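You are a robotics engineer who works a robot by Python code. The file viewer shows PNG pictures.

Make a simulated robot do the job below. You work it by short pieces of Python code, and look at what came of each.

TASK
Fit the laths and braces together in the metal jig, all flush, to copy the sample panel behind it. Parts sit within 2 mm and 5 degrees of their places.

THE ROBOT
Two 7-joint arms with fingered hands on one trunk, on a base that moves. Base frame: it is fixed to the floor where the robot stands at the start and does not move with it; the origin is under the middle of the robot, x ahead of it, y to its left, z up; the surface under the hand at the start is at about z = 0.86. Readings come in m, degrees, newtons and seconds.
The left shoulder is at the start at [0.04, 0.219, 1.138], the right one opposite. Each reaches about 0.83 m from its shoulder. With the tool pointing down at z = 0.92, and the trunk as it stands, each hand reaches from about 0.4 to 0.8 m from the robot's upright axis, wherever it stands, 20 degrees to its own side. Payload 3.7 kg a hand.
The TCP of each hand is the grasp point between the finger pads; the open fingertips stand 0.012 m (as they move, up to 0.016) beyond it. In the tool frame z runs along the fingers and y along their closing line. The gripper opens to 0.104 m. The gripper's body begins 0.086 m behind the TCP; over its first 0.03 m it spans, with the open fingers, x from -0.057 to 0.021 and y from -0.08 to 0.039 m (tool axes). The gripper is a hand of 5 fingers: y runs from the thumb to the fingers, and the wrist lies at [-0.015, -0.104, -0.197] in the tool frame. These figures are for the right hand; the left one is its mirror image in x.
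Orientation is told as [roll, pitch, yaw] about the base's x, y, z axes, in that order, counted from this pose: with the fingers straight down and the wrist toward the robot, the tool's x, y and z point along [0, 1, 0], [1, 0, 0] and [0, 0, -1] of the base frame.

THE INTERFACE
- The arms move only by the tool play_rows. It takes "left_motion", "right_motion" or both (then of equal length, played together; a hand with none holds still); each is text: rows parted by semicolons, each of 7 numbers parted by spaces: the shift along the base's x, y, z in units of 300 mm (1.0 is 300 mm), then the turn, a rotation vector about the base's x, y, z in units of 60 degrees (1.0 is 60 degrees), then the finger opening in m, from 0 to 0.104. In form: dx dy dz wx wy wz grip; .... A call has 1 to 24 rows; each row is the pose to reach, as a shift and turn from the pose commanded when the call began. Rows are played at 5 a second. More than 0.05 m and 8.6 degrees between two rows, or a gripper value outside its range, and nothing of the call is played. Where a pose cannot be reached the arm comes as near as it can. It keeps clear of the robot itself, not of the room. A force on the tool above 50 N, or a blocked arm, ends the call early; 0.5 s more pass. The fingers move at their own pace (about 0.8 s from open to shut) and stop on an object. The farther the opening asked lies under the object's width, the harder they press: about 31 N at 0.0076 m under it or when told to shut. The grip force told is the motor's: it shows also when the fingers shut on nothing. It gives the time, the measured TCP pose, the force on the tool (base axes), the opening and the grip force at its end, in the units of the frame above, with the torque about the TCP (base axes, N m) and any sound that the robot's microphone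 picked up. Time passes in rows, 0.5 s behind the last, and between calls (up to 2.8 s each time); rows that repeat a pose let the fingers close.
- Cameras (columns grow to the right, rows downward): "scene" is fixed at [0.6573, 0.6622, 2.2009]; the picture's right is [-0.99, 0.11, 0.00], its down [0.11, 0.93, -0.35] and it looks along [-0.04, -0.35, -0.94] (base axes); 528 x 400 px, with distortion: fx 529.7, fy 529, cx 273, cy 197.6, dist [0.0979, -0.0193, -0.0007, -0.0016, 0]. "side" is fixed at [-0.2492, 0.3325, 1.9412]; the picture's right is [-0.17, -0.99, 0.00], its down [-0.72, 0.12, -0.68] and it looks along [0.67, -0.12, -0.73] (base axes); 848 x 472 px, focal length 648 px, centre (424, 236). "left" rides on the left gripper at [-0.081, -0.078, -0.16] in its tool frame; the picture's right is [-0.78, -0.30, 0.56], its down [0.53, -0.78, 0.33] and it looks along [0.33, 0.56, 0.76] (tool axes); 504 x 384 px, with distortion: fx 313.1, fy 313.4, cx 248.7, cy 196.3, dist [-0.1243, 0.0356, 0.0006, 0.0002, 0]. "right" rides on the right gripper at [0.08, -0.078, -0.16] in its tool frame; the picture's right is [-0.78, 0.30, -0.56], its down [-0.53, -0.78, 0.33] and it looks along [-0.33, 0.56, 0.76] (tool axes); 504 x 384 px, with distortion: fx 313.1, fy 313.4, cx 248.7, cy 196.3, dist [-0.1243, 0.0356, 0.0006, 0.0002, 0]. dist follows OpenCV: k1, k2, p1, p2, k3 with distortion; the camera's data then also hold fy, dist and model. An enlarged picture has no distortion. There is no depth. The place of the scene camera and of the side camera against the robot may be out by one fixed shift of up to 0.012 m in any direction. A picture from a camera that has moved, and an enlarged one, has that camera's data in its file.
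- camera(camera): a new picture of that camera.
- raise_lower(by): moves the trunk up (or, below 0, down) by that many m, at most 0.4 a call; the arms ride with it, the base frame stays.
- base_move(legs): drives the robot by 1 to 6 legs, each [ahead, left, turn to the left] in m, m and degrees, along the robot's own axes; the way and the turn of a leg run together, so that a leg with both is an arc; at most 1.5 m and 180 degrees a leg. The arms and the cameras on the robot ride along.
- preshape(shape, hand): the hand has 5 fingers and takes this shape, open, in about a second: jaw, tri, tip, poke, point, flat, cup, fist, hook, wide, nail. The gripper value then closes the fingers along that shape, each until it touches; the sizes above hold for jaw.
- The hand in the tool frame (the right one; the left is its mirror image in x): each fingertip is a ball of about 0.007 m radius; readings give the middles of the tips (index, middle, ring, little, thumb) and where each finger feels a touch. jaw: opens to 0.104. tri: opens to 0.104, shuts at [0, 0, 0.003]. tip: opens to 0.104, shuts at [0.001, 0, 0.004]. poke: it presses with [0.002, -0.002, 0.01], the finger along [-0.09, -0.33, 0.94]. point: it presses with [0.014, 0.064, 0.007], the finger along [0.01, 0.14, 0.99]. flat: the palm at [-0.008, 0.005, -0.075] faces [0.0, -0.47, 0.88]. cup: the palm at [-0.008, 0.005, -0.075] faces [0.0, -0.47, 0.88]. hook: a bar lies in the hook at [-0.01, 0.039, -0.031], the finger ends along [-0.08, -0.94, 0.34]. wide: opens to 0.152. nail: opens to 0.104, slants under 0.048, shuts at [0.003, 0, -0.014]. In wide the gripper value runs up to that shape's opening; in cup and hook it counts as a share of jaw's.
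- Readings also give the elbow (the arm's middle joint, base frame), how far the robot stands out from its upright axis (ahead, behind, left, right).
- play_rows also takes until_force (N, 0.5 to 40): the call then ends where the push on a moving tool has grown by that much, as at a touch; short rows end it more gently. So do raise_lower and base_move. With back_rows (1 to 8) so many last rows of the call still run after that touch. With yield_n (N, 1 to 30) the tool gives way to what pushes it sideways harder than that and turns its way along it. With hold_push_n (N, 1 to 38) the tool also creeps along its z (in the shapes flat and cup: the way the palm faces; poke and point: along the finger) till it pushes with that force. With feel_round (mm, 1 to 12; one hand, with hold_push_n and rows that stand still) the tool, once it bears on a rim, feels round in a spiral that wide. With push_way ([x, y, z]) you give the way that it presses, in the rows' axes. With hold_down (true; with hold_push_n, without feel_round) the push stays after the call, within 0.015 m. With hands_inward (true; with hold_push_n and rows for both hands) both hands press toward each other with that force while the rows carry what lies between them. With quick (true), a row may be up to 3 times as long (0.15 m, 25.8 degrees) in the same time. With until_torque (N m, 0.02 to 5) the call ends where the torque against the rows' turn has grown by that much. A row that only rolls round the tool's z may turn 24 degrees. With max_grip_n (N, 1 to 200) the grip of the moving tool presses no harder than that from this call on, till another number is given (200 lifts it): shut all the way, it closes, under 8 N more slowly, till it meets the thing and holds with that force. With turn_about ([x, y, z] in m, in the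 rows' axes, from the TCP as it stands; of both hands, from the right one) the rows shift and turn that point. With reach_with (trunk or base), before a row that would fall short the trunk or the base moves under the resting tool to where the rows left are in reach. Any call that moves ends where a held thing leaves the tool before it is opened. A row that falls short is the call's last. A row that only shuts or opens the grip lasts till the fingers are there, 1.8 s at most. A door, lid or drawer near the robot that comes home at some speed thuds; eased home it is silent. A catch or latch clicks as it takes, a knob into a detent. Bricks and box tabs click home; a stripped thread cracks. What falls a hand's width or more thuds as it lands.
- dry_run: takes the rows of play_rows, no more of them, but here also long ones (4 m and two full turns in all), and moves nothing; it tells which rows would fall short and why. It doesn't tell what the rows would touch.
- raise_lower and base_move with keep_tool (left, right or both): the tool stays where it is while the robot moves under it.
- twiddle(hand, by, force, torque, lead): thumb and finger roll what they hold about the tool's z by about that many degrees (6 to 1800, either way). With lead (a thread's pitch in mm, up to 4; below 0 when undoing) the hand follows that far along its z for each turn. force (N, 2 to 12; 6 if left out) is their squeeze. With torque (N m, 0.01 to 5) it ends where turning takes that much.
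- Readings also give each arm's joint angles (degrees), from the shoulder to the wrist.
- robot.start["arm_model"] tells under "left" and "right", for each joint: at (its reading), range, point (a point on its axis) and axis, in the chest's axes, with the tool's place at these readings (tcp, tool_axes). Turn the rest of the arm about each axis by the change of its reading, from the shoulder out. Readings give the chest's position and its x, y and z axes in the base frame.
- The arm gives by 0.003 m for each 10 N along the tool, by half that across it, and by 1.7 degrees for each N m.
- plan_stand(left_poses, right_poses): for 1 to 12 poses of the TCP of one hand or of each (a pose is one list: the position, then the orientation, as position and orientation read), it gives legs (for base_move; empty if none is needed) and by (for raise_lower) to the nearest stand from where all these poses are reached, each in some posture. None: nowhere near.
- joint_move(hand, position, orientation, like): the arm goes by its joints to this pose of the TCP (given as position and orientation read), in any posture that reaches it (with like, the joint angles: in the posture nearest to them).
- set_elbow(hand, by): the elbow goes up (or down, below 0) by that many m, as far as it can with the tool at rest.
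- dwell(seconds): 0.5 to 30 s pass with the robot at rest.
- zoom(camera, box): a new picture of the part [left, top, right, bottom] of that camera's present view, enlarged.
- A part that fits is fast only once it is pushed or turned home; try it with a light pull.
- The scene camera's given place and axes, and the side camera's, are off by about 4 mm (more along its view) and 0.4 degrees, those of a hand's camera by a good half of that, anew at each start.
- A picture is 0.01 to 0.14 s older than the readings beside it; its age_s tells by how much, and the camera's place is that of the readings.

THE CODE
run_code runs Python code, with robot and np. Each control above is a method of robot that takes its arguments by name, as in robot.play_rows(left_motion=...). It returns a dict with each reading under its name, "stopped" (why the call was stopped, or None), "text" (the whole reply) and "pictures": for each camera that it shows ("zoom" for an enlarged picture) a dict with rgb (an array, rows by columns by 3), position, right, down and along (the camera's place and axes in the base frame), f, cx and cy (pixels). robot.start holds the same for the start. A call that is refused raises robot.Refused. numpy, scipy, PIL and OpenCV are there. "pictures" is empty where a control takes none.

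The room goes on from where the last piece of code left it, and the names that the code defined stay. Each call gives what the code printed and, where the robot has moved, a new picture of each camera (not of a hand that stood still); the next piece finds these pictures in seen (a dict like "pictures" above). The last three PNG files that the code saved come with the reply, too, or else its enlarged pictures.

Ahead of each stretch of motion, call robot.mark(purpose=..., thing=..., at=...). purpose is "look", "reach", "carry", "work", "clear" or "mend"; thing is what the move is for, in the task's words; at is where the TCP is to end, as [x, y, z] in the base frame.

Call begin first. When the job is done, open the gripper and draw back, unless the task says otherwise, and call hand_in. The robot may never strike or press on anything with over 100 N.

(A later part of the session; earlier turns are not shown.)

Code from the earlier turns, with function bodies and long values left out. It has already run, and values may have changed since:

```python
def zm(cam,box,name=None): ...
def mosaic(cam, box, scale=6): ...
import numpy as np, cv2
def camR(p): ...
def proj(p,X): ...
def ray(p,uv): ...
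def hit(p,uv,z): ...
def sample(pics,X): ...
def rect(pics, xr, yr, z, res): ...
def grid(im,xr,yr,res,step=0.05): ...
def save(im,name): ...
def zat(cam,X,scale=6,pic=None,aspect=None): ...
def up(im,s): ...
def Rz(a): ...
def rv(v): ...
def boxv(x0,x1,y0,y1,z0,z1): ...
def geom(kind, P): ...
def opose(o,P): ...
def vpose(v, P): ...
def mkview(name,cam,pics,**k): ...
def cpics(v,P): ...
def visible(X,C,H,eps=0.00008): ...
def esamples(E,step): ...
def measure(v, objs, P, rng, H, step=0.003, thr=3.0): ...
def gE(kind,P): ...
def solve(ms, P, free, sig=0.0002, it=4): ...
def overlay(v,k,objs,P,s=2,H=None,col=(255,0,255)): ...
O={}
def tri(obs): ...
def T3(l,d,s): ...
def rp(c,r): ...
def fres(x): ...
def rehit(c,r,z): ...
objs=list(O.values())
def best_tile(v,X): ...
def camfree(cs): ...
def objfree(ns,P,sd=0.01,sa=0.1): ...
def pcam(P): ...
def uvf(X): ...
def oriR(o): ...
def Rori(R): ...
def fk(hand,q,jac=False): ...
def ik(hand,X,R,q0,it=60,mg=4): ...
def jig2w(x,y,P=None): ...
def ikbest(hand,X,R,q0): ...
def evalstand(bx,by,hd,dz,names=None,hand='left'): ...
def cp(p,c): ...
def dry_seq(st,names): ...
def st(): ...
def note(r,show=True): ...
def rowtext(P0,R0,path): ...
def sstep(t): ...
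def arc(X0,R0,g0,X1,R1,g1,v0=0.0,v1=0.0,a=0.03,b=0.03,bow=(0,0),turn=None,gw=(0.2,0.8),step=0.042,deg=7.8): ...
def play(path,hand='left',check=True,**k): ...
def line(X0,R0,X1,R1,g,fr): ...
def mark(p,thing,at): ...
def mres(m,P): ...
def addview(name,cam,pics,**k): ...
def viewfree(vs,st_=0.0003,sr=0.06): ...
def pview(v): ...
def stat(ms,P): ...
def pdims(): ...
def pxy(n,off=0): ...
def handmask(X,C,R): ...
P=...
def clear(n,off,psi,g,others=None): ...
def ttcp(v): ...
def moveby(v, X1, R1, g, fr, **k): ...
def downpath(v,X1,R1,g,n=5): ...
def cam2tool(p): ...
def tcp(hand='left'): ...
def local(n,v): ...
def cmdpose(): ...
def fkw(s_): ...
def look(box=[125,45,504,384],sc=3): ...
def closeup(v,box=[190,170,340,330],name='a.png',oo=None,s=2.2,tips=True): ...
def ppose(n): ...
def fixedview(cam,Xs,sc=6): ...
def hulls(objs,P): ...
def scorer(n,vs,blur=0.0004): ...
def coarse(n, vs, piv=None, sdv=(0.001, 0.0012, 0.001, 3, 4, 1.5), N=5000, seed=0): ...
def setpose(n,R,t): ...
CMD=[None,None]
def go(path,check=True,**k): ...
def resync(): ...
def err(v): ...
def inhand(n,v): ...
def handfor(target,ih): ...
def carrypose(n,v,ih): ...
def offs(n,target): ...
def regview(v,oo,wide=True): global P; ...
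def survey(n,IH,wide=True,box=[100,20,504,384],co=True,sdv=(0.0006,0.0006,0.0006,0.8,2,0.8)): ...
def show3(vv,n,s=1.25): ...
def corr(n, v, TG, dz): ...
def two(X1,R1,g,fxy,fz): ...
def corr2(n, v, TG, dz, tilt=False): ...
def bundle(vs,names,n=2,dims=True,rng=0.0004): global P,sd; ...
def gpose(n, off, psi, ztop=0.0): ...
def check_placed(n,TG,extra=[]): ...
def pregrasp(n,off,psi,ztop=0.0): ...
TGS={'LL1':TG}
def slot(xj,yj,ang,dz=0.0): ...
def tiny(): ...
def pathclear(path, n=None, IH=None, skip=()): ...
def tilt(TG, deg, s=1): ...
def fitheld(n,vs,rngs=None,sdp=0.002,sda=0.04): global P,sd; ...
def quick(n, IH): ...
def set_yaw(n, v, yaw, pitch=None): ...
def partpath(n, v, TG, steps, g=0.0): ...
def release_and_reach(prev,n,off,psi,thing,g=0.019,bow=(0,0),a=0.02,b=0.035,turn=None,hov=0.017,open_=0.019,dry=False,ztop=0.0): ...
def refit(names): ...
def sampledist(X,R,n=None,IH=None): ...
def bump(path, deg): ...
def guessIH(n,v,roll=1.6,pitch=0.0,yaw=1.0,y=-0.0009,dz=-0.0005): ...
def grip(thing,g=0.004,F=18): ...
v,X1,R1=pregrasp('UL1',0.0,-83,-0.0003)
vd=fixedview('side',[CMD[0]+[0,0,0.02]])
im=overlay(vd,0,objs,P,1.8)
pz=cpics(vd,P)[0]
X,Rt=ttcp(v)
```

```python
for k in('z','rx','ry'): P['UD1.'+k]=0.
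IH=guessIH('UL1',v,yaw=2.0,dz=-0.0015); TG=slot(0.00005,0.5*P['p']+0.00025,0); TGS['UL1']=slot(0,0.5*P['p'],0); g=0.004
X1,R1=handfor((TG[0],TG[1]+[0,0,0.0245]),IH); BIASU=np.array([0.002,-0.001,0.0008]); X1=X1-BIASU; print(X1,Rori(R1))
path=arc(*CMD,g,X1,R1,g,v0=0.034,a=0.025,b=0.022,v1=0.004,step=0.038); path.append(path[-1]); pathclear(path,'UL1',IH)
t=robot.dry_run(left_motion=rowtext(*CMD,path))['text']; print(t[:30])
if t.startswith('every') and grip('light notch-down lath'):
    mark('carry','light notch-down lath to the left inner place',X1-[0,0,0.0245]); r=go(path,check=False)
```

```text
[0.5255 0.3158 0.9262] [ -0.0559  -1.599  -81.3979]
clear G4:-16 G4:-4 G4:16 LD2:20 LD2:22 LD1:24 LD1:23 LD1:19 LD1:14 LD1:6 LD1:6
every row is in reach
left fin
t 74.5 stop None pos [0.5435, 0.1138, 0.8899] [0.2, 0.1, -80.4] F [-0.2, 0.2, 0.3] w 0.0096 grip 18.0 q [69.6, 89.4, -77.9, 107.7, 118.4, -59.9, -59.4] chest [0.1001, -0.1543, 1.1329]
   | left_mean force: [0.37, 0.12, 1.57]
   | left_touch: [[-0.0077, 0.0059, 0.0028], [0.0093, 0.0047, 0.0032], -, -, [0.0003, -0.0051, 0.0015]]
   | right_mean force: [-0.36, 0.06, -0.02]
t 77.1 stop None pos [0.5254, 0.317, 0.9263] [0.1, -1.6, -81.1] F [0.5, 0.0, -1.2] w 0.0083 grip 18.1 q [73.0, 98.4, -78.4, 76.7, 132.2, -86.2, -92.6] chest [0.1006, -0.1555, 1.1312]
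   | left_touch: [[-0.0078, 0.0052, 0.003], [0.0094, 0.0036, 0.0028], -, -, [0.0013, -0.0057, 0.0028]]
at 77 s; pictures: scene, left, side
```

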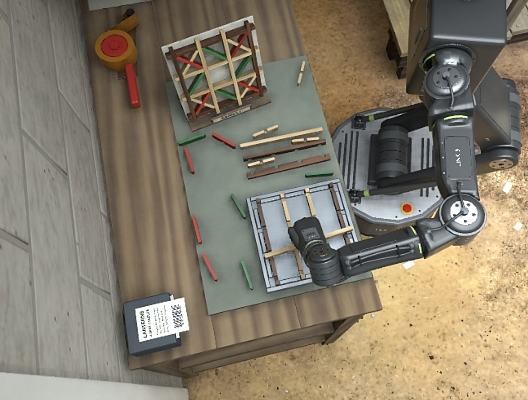

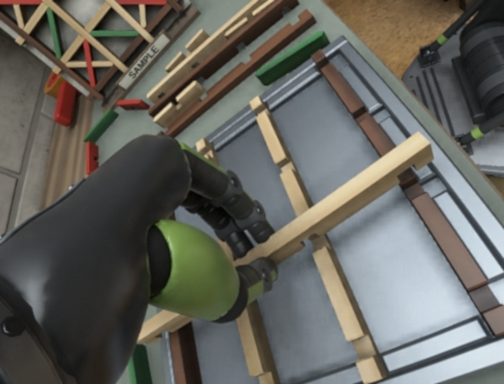

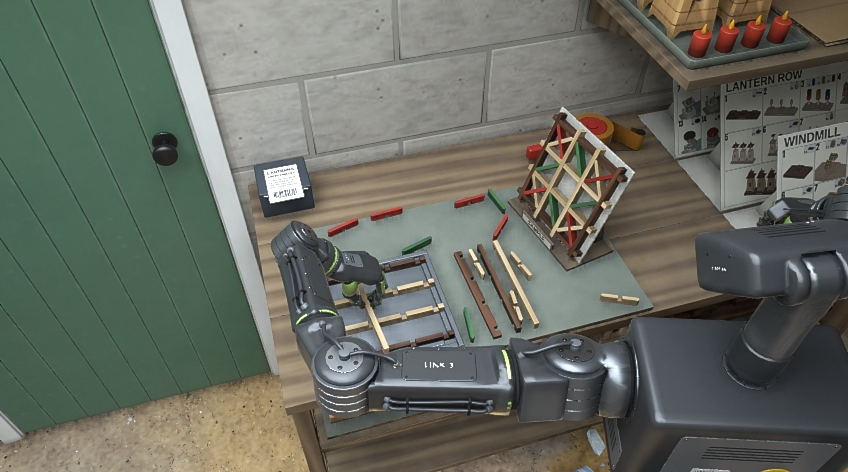

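```python
vv=survey('UL1',IH,sdv=(0.0006,0.001,0.001,1.5,3,1.5)); v=vv[0]; offs('UL1',TG); closeup(v,[200,100,504,330],s=2); show3(vv,'UL1')
```

```text
reg (1609, 0.09) left79 [ 0.33 -1.93 -0.  ] [-0.002  0.102 -0.047]
true-cmd mm [-0.06 -1.72  0.64] deg [-0.07  0.1   0.23]
fit UL1 [('left', 204, 0.027), ('scene', 198, 0.051), ('side', 222, 0.069)] sd [0.05 0.04 0.1 ] [0.02 0.16 0.06]
pred [525.87 314.91  24.04   6.83  -0.06   0.1 ] fit [526.96 316.29  24.39  12.26   1.6    0.11] in hand (array([ 1.86, -1.48, -0.82]), array([-3.44, -0.15,  3.24]))
UL1 ends (along,across,up) mm [ -0.36 -10.68  24.91] [-1.5  12.21 24.47] roll,pitch,yaw [1.59 0.19 5.66]
at 77 s; pictures: a.png, b.png, c.png
```

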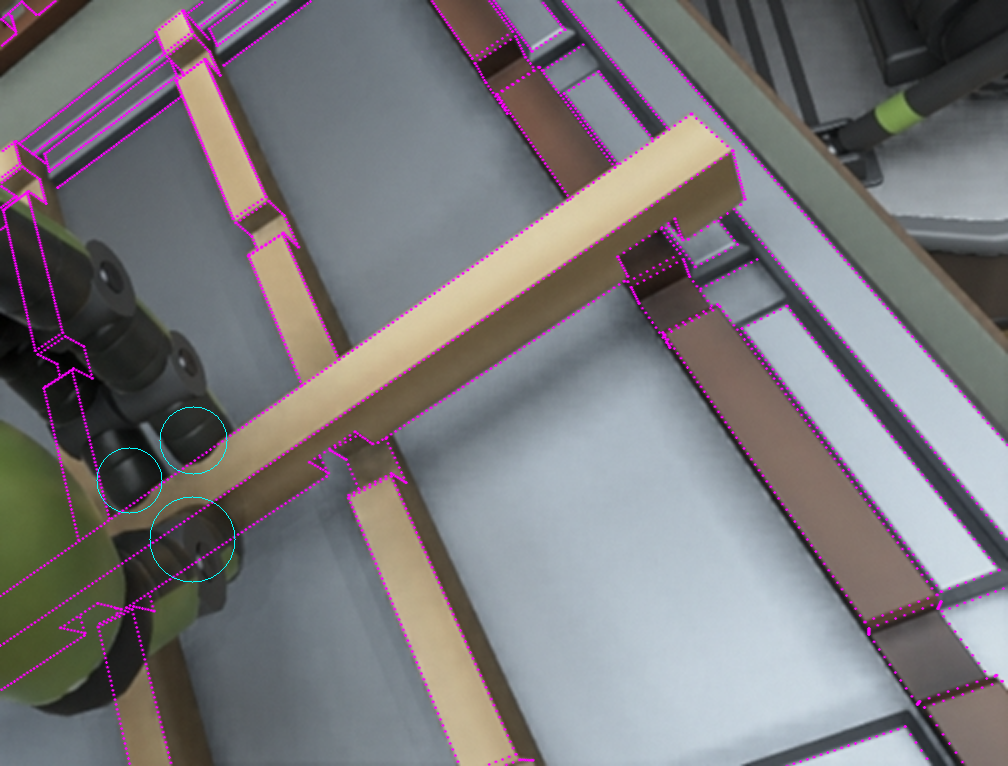

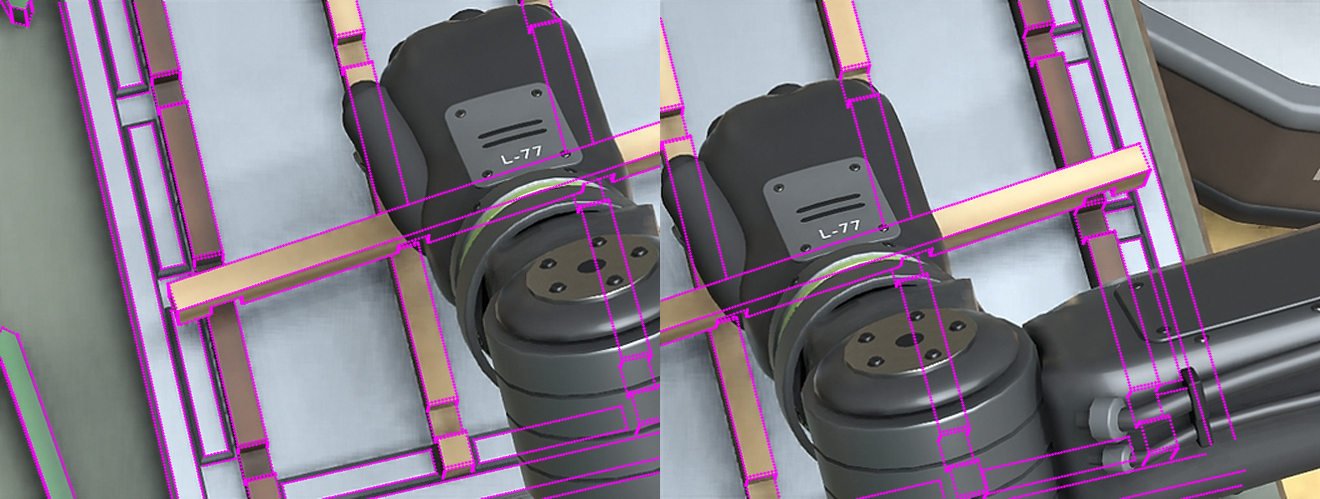

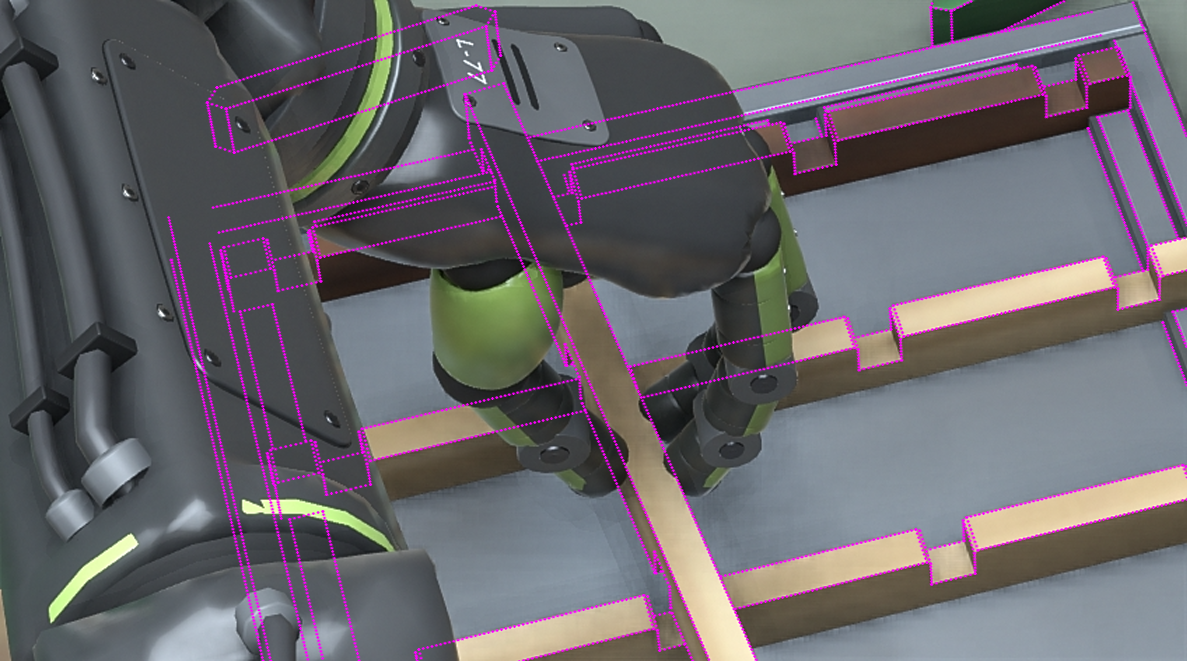

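```python
vs=fixedview('scene',[[0.56,0.08,0.885]],4); vd=fixedview('side',[[0.55,0.08,0.885]],4.5)
save(overlay(vs,0,objs,P,2.2),'a.png'); save(overlay(vd,0,objs,P,1.6),'b.png')
```

```text
at 77 s; pictures: a.png, b.png
```

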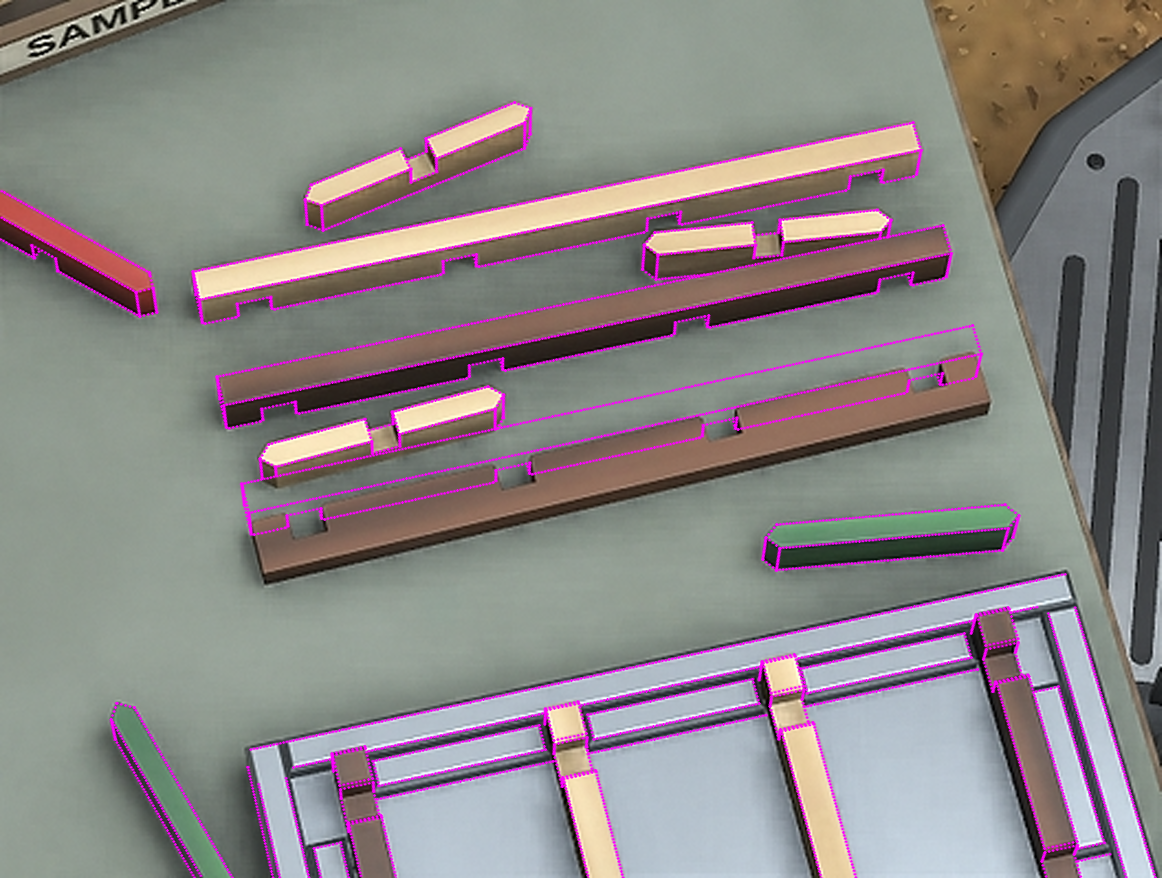

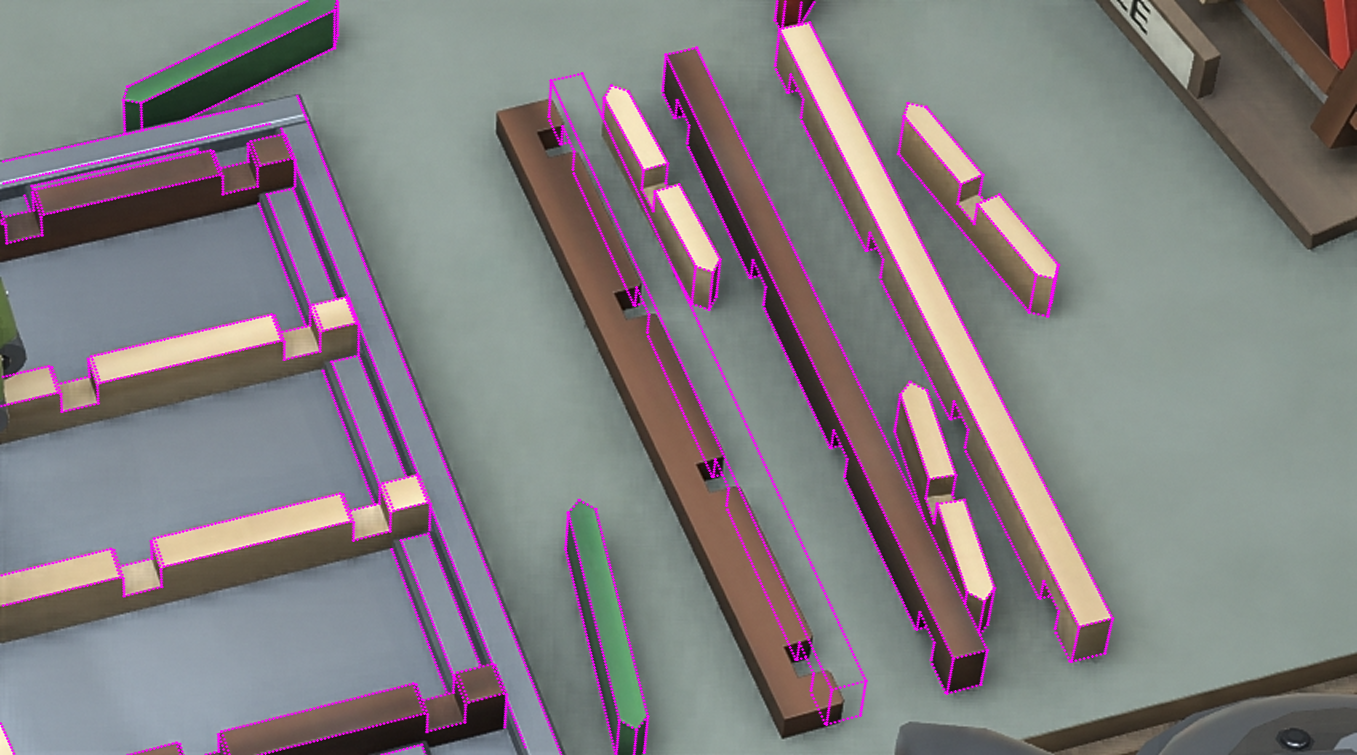

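```python
# the tipped lath: top face toward +y
a=np.radians(6.9); setpose('UD1',Rz(a)@rv([-np.pi/2,0,0]),np.array([0.5507-0.006*np.sin(a),0.0755+0.006*np.cos(a),P['z0']+0.005]))
coarse('UD1',[vs,vd],piv=[0,0,0.0087],sdv=(0.001,0.0002,0.0015,0.1,0.2,1.0),N=2400); fitheld('UD1',[vs,vd]); print(ppose('UD1'))
path,IH=partpath('UL1',v,TG,[(0,0,20.0,0)],g); X1,R1,_=path[0]; print((X1-CMD[0])*1000,Rori(R1))
r=go(two(X1,R1,g,[0.35,0.8,1,1],[0.1,0.5,1,1]),check=False); tiny()
```

```text
fit UD1 [('scene', 353, 0.234), ('side', 397, 0.116)] sd [0.05 0.04 0.11] [0.04 0.47 0.08]
[550.16  77.83   4.96   8.05 -91.68   0.03]
[ 0.7124 -0.0356 -4.6479] [  0.1544  -3.1863 -87.0701]
t 78.2 stop None pos [0.5258, 0.3146, 0.9216] [0.2, -3.3, -86.9] F [0.0, -0.5, -0.1] w 0.0085 grip 18.2 q [72.7, 96.0, -78.9, 73.0, 133.4, -90.1, -98.7] chest [0.1008, -0.1554, 1.1312]
   | left_touch: [[-0.0082, 0.0053, 0.0028], [0.0105, 0.0058, 0.003], -, -, [0.0013, -0.0055, 0.0024]]
at 78 s; pictures: scene, left, side, t.png
```

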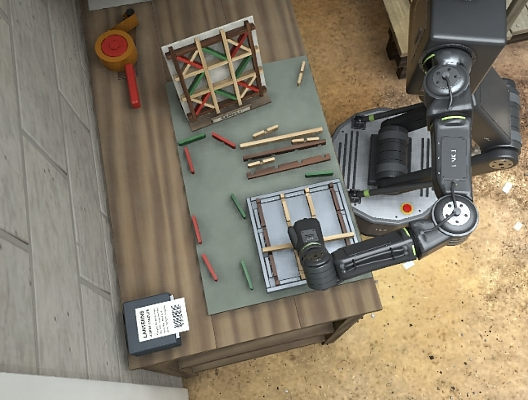

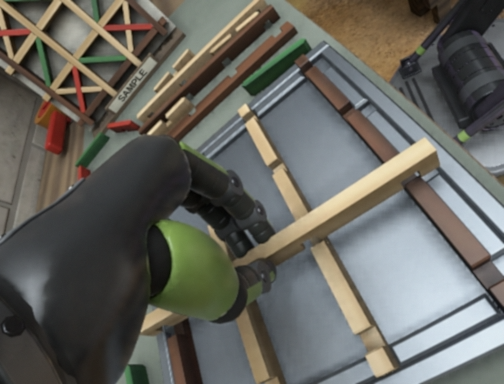

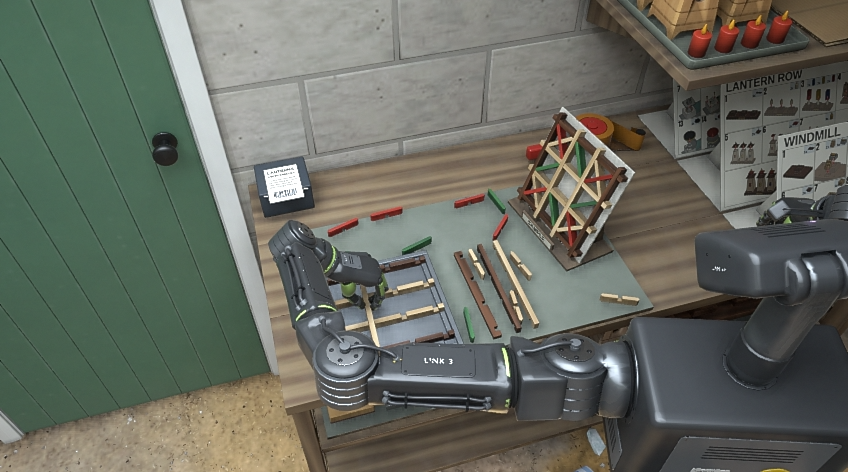

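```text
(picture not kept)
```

```python
vv=survey('UL1',IH,sdv=(0.0006,0.0006,0.0006,1.5,1.5,0.6)); v=vv[0]; offs('UL1',TG); tiny()
```

```text
reg (1618, 0.106) left84 [ 1.36 -2.54 -0.33] [-0.112  0.152  0.077]
true-cmd mm [ 0.21 -1.86  0.52] deg [-0.28  0.12  0.26]
fit UL1 [('left', 193, 0.078), ('scene', 202, 0.249), ('side', 195, 0.117)] sd [0.08 0.04 0.11] [0.03 0.18 0.08]
pred [528.24 315.43  19.58   6.64  -0.22   0.03] fit [528.15 314.8   18.43   3.94  -0.16   0.25] in hand (array([ 1.81, -0.9 ,  0.37]), array([-0.75,  0.23,  3.3 ]))
UL1 ends (along,across,up) mm [ 0.21  4.53 19.24] [-0.05 -6.25 18.21] roll,pitch,yaw [-0.15  0.26 -2.66]
at 78 s; pictures: t.png
```

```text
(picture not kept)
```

```python
IH=inhand('UL1',v)
vv=survey('UL1',IH,sdv=(0.0006,0.0006,0.001,1.0,1.5,0.6)); v=vv[0]; offs('UL1',TG); closeup(v,[200,100,504,330],s=2); show3(vv,'UL1')
print([(m['o']['name'],)+stat([m],P) for m in v['ms']])
```

```text
reg (1616, 0.102) left87 [ 1.36 -2.53 -0.34] [-0.115  0.154  0.076]
true-cmd mm [ 0.21 -1.85  0.51] deg [-0.29  0.12  0.26]
fit UL1 [('left', 197, 0.076), ('scene', 203, 0.258), ('side', 187, 0.115)] sd [0.08 0.04 0.11] [0.03 0.18 0.08]
pred [528.15 314.81  18.42   3.94  -0.16   0.26] fit [528.16 314.79  18.38   3.93  -0.14   0.25] in hand (array([ 1.82, -0.87,  0.41]), array([-0.75,  0.22,  3.32]))
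UL1 ends (along,across,up) mm [ 0.22  4.53 19.18] [-0.03 -6.28 18.18] roll,pitch,yaw [-0.14  0.25 -2.67]
[('R4', 108, 0.109), ('G1', 16, 0.032), ('G3', 28, 0.067), ('G4', 78, 0.136), ('W1', 73, 0.268), ('W2', 56, 0.111), ('W3', 79, 0.11), ('LL1', 34, 0.035), ('LL2', 191, 0.051), ('LD1', 177, 0.092), ('LD2', 32, 0.047), ('UD1', 154, 0.231), ('UD2', 152, 0.095), ('UL2', 95, 0.12), ('jig', 343, 0.142)]
at 78 s; pictures: a.png, b.png, c.png
```

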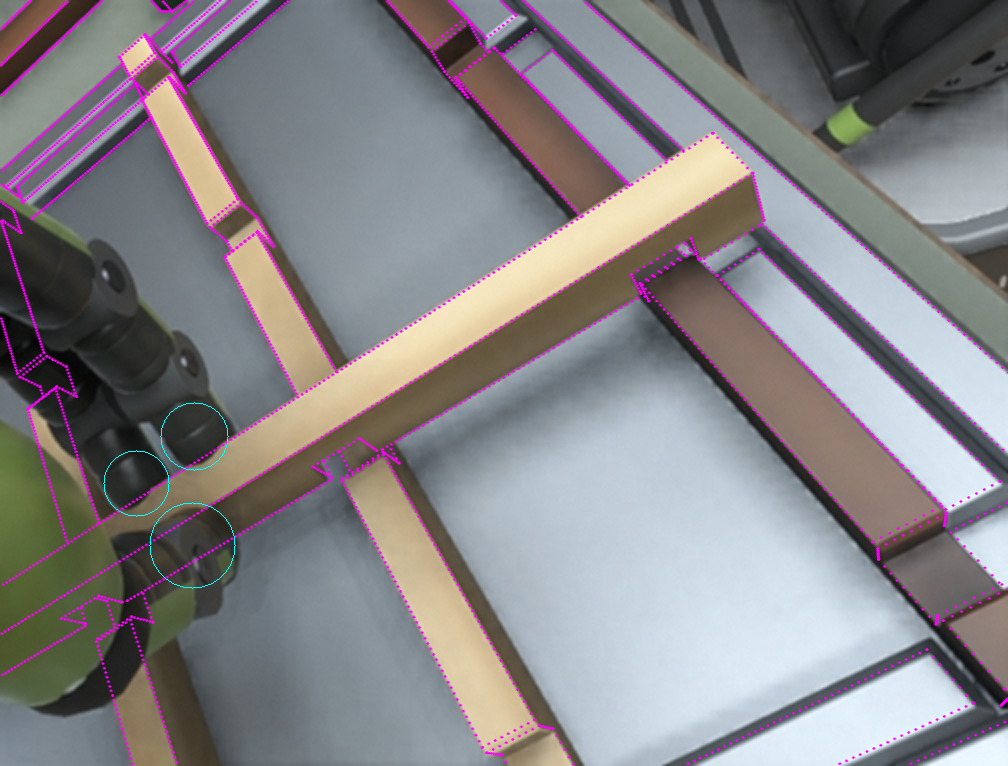

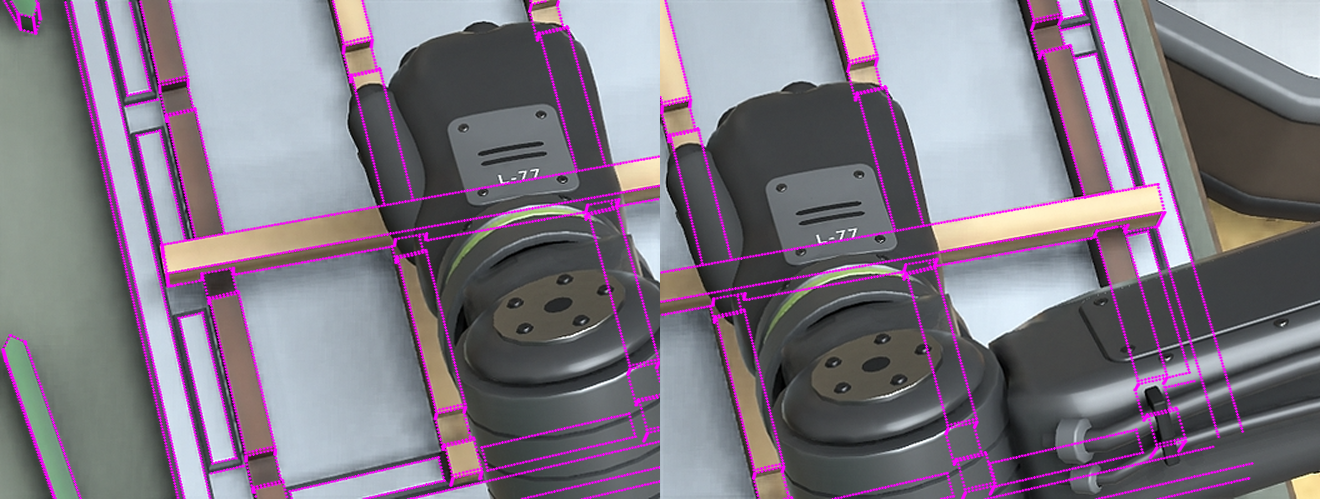

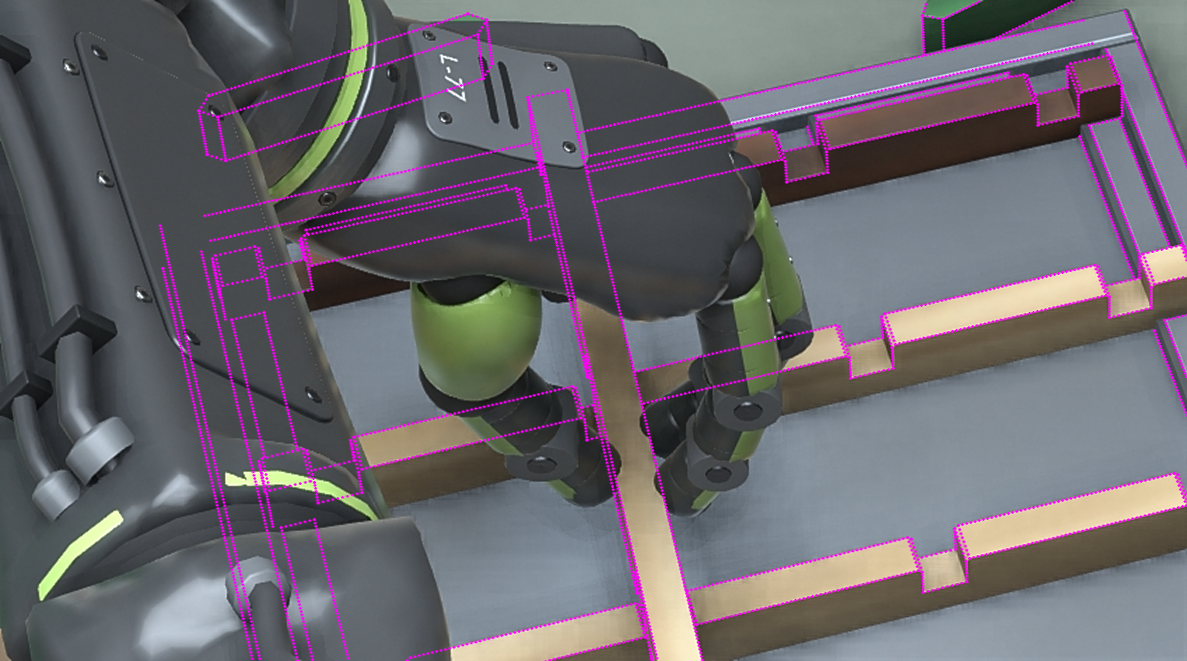

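```python
path,IH=partpath('UL1',v,TG,[(0,0,19.5,0)],g); X1,R1,_=path[0]; print((X1-CMD[0])*1000,Rori(R1))
r=go(two(X1,R1,g,[0.4,0.85,1,1,1],[0.4,0.85,1,1,1]),check=False,max_grip_n=26)
```

```text
[-0.2219  0.724   0.8082] [  0.3996  -3.0374 -84.4111]
t 79.6 stop None pos [0.5269, 0.3179, 0.9229] [0.6, -3.0, -84.3] F [0.5, 1.0, -1.0] w 0.0077 grip 17.1 q [72.6, 97.1, -78.8, 74.3, 133.7, -87.9, -96.8] chest [0.1007, -0.1554, 1.1312]
   | left_mean force: [0.22, 0.33, 0.25]
   | left_touch: [[-0.0081, 0.0039, 0.0032], [0.0088, 0.005, 0.0029], -, -, [0.0014, -0.0055, 0.0027]]
   | right_mean force: [-0.17, -0.44, 0.08]
at 80 s; pictures: scene, side
```

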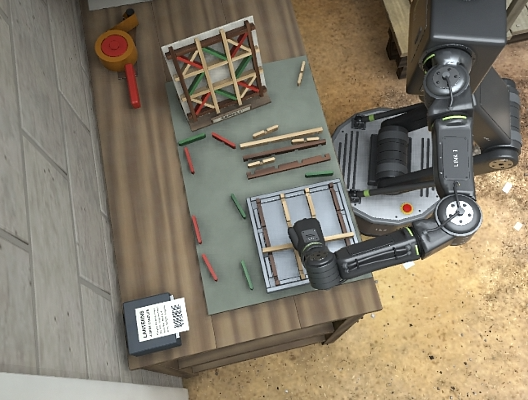

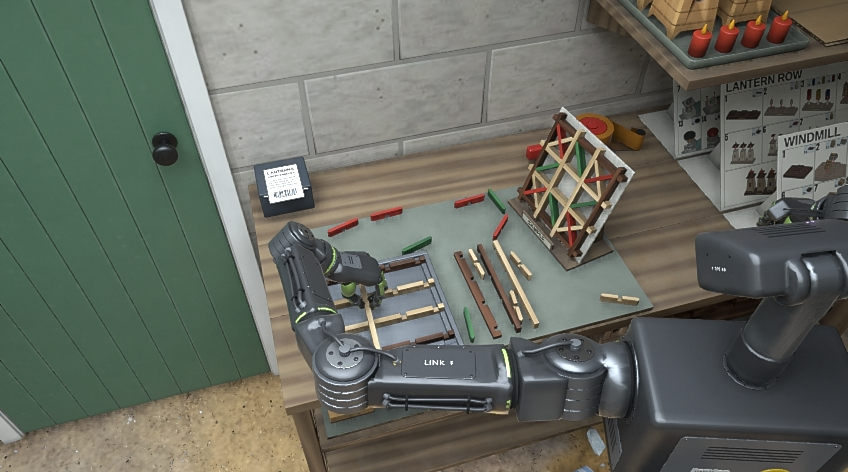

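```python
vs=fixedview('scene',[[0.49,0.08,0.88],[0.61,0.09,0.88]]); vd=fixedview('side',[[0.5,0.08,0.88],[0.61,0.09,0.88]])
a=np.radians(6.9); setpose('UD1',Rz(a)@rv([-np.pi/2,0,0]),np.array([0.5500,0.0795,P['z0']+0.005]))
print(coarse('UD1',[vs,vd],piv=[0,0,0.0087],sdv=(0.001,0.0001,0.002,0.05,0.1,1.2),N=3000)); fitheld('UD1',[vs,vd]); print(ppose('UD1'))
save(overlay(vd,0,objs,P,1.3),'b.png')
vv=survey('UL1',IH,sdv=(0.0006,0.0006,0.001,1.5,1.5,0.6)); v=vv[0]; offs('UL1',TG); print([(m['o']['name'],)+stat([m],P) for m in v['ms']]); closeup(v,[200,100,504,330],s=2)
```

```text
[-0.0006  0.0001 -0.0015 -0.0249 -0.2171 -1.131 ]
fit UD1 [('scene', 343, 0.145), ('side', 397, 0.138)] sd [0.04 0.04 0.11] [0.04 0.5  0.08]
[550.1   77.77   5.04   8.04 -92.34   0.05]
reg (1753, 0.096) left92 [ 1.35 -0.14  0.5 ] [ 0.084 -0.011  0.028]
true-cmd mm [ 1.39 -2.33  1.26] deg [-0.08 -0.12  0.14]
fit UL1 [('left', 163, 0.026), ('scene', 206, 0.053), ('side', 188, 0.133)] sd [0.07 0.05 0.15] [0.04 0.16 0.14]
pred [529.22 315.23  19.95   6.49   0.18  -0.24] fit [528.84 315.79  21.28   4.6   -0.68  -0.78] in hand (array([ 1.34, -1.67, -0.96]), array([ 1.16, -0.21,  2.44]))
UL1 ends (along,across,up) mm [ 0.96  4.08 20.01] [ 0.8  -3.98 23.15] roll,pitch,yaw [-0.69 -0.77 -2.  ]
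[('R4', 107, 0.109), ('G1', 26, 0.025), ('G3', 49, 0.102), ('G4', 83, 0.1), ('W1', 85, 0.216), ('W2', 45, 0.074), ('W3', 81, 0.155), ('LL1', 48, 0.04), ('LL2', 202, 0.044), ('LD1', 189, 0.107), ('LD2', 38, 0.072), ('UD1', 156, 0.17), ('UD2', 140, 0.11), ('UL2', 90, 0.091), ('jig', 414, 0.087)]
at 80 s; pictures: b.png, a.png
```

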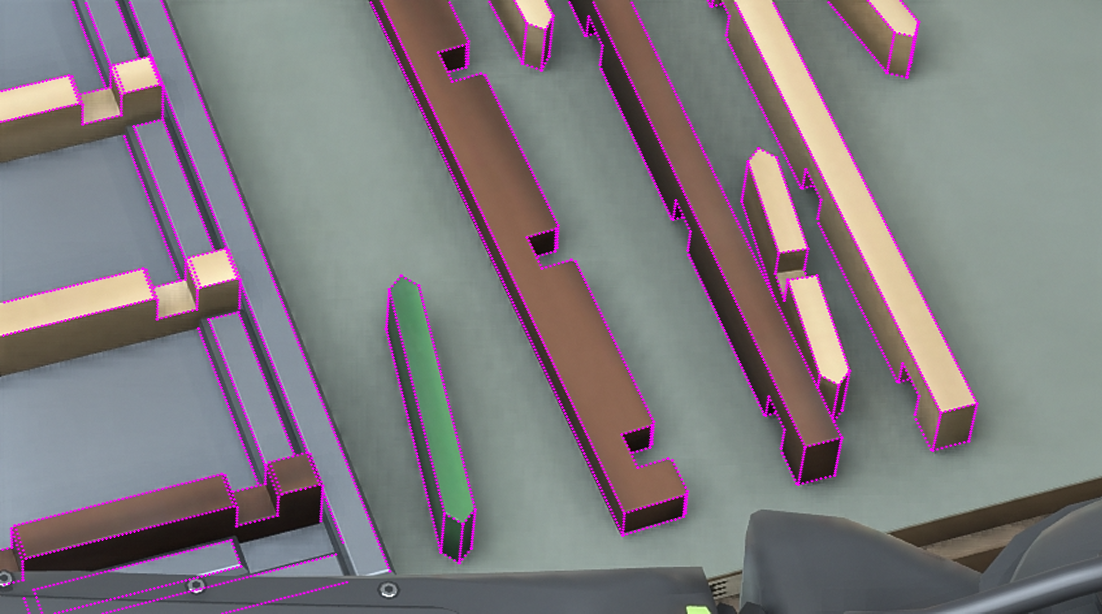

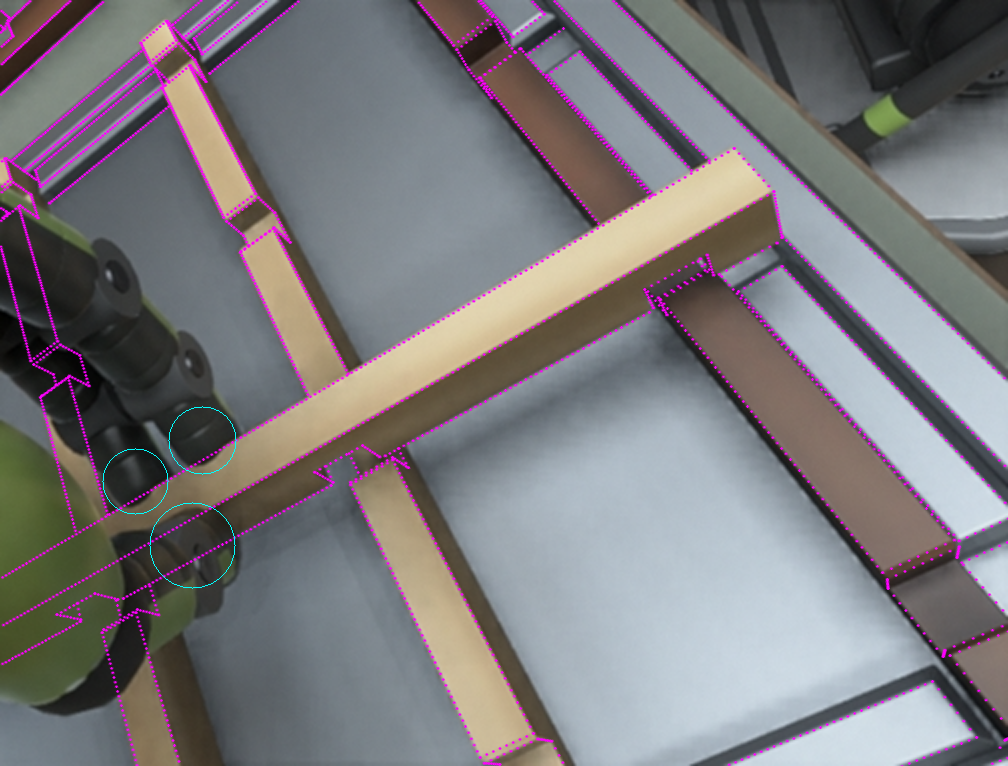

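```python
def near_objs(n): return [o for o in objs if o['name']!=n and (o['kind']=='jig' or o.get('injig'))]
regview(v,near_objs('UL1'),False); print([(m['o']['name'],)+stat([m],P) for m in v['ms']]); err(v)
fitheld('UL1',list(vv)); offs('UL1',TG); print(local('UL1',v))
Q=dict(P)
for n in('LD1','LL2'):
    p0=ppose(n); fitheld(n,[v,vv[1],vv[2]],sdp=0.0005,sda=0.01); print(n,p0,ppose(n))
P=Q
closeup(v,[400,230,504,340],s=2,tips=False); save(overlay(vv[2],1,objs,P,1.4),'c.png')
```

```text
reg (889, 0.063) left92 [ 1.36 -0.12  0.46] [ 0.015 -0.03   0.01 ]
[('LL1', 48, 0.029), ('LL2', 204, 0.044), ('LD1', 187, 0.093), ('LD2', 39, 0.075), ('jig', 411, 0.066)]
true-cmd mm [ 1.4  -2.31  1.21] deg [-0.15 -0.13  0.12]
fit UL1 [('left', 169, 0.029), ('scene', 206, 0.067), ('side', 189, 0.127)] sd [0.07 0.05 0.15] [0.04 0.16 0.13]
UL1 ends (along,across,up) mm [ 1.04  4.13 20.01] [ 0.87 -4.01 23.11] roll,pitch,yaw [-0.7  -0.76 -2.01]
(array([ 1.41, -1.66, -0.99]), array([ 1.16, -0.19,  2.51]))
fit LD1 [('left', 397, 0.083), ('scene', 212, 0.054), ('side', 292, 0.057)] sd [0.06 0.04 0.06] [0.02 0.21 0.05]
LD1 [432.92 271.22  -0.14  96.62  -0.06   0.02] [432.96 271.17  -0.16  96.62  -0.22   0.06]
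fit LL2 [('left', 413, 0.036), ('scene', 99, 0.153), ('side', 374, 0.032)] sd [0.07 0.04 0.07] [0.03 0.24 0.05]
LL2 [498.74 279.04  -0.33  96.64   0.01   0.03] [498.73 279.02  -0.26  96.61  -0.08   0.07]
at 80 s; pictures: a.png, c.png
```

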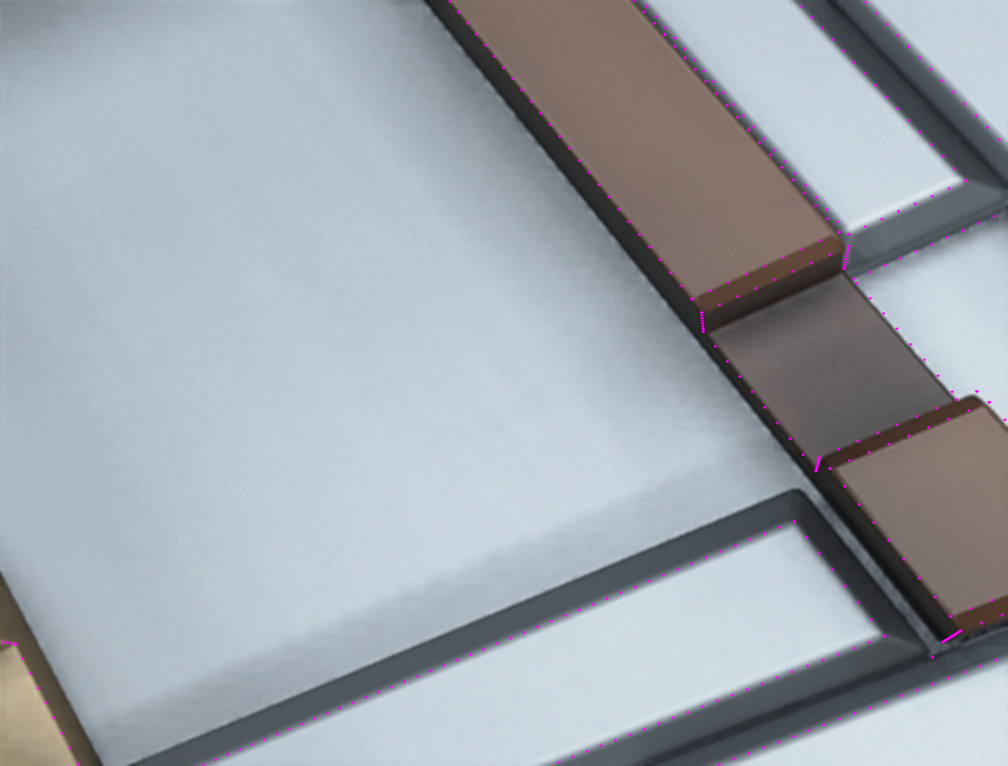

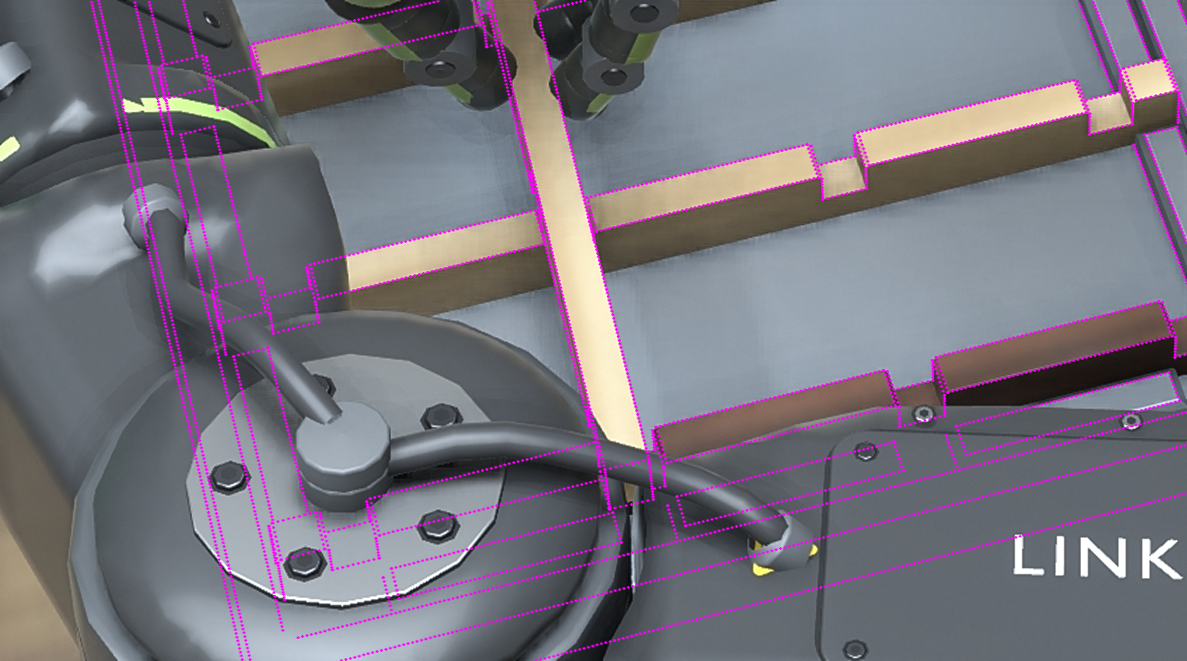

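```python
def survey(n,IH,wide=True,box=[100,20,504,384],co=True,sdv=(0.0006,0.0006,0.0006,0.8,2,0.8)):
    v=look(box); O[n]['injig']=True; carrypose(n,v,IH)
    regview(v,near_objs(n),wide); err(v); carrypose(n,v,IH); p0=ppose(n)
    if O[n]['kind'][0]=='l': Xs=[[*pxy(n,0.06),0.895],[*pxy(n,-0.06),0.895]]
    else: Xs=[[*pxy(n),0.895]]
    vs=fixedview('scene',Xs); vd=fixedview('side',Xs if len(Xs)>1 and abs(np.cos(P[n+'.a']))>0.7 else [[*pxy(n),0.895]])
    if co: coarse(n,[v,vs,vd],piv=(-IH[0].T@IH[1]),sdv=sdv,N=2400)
    fitheld(n,[v,vs,vd]); print('pred',p0,'fit',ppose(n),'in hand',local(n,v))
    return v,vs,vd
path,IH=partpath('UL1',v,TG,[(0.3,0.0,20.6,-0.5),(0,0,19.5,-0.3),(0,0,17.5,-0.2),(0,0,14,-0.2),(0,0,11.3,-0.2),(0,0,11.0,-0.2)],g)
r=go(path,check=False,until_force=3)
```

```text
t 81.3 stop None pos [0.5246, 0.3152, 0.912] [0.2, -2.5, -81.8] F [0.0, 0.6, -0.2] w 0.0082 grip 16.7 q [71.5, 97.8, -80.3, 75.6, 134.2, -84.6, -95.9] chest [0.1007, -0.1554, 1.1312]
   | left_touch: [[-0.008, 0.004, 0.0034], [0.0083, 0.0051, 0.0033], -, -, [-0.0001, -0.0051, 0.0017]]
at 81 s; pictures: scene, left, side
```

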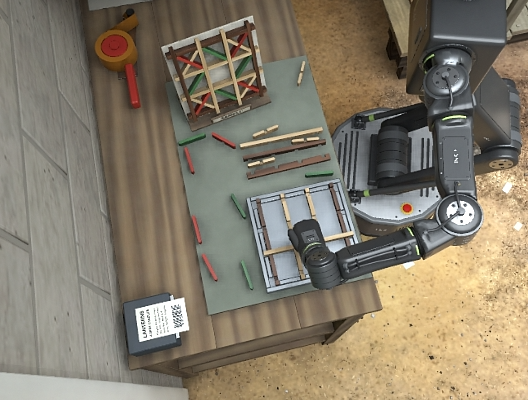

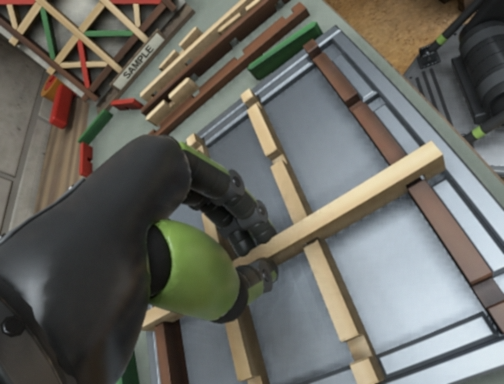

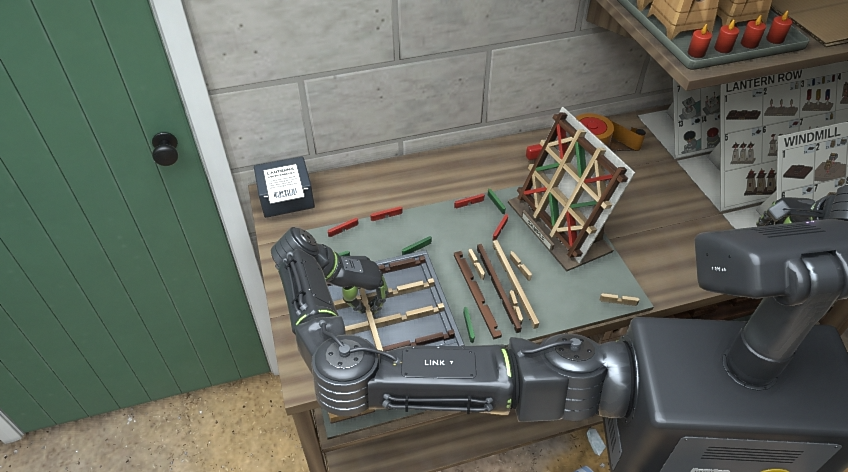

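```python
vv=survey('UL1',IH,sdv=(0.0006,0.0006,0.001,1.0,1.5,0.6)); v=vv[0]; offs('UL1',TG); closeup(v,[280,130,470,270],s=1.8,tips=False)
```

```text
reg (878, 0.108) left95 [-0.17 -1.9  -0.71] [ 0.201  0.147 -0.012]
true-cmd mm [ 1.07 -2.61 -0.09] deg [-0.11 -0.12  0.42]
fit UL1 [('left', 173, 0.033), ('scene', 204, 0.06), ('side', 205, 0.084)] sd [0.06 0.04 0.14] [0.03 0.16 0.11]
pred [527.62 315.36   9.4    6.89   0.04  -0.18] fit [527.04 315.29   9.31   6.72  -0.37   0.9 ] in hand (array([ 1.16, -1.79, -0.91]), array([1.28, 0.9 , 2.11]))
UL1 ends (along,across,up) mm [-0.95 -0.49 11.43] [-0.98 -0.01  7.79] roll,pitch,yaw [-0.37  0.9   0.12]
at 81 s; pictures: a.png
```

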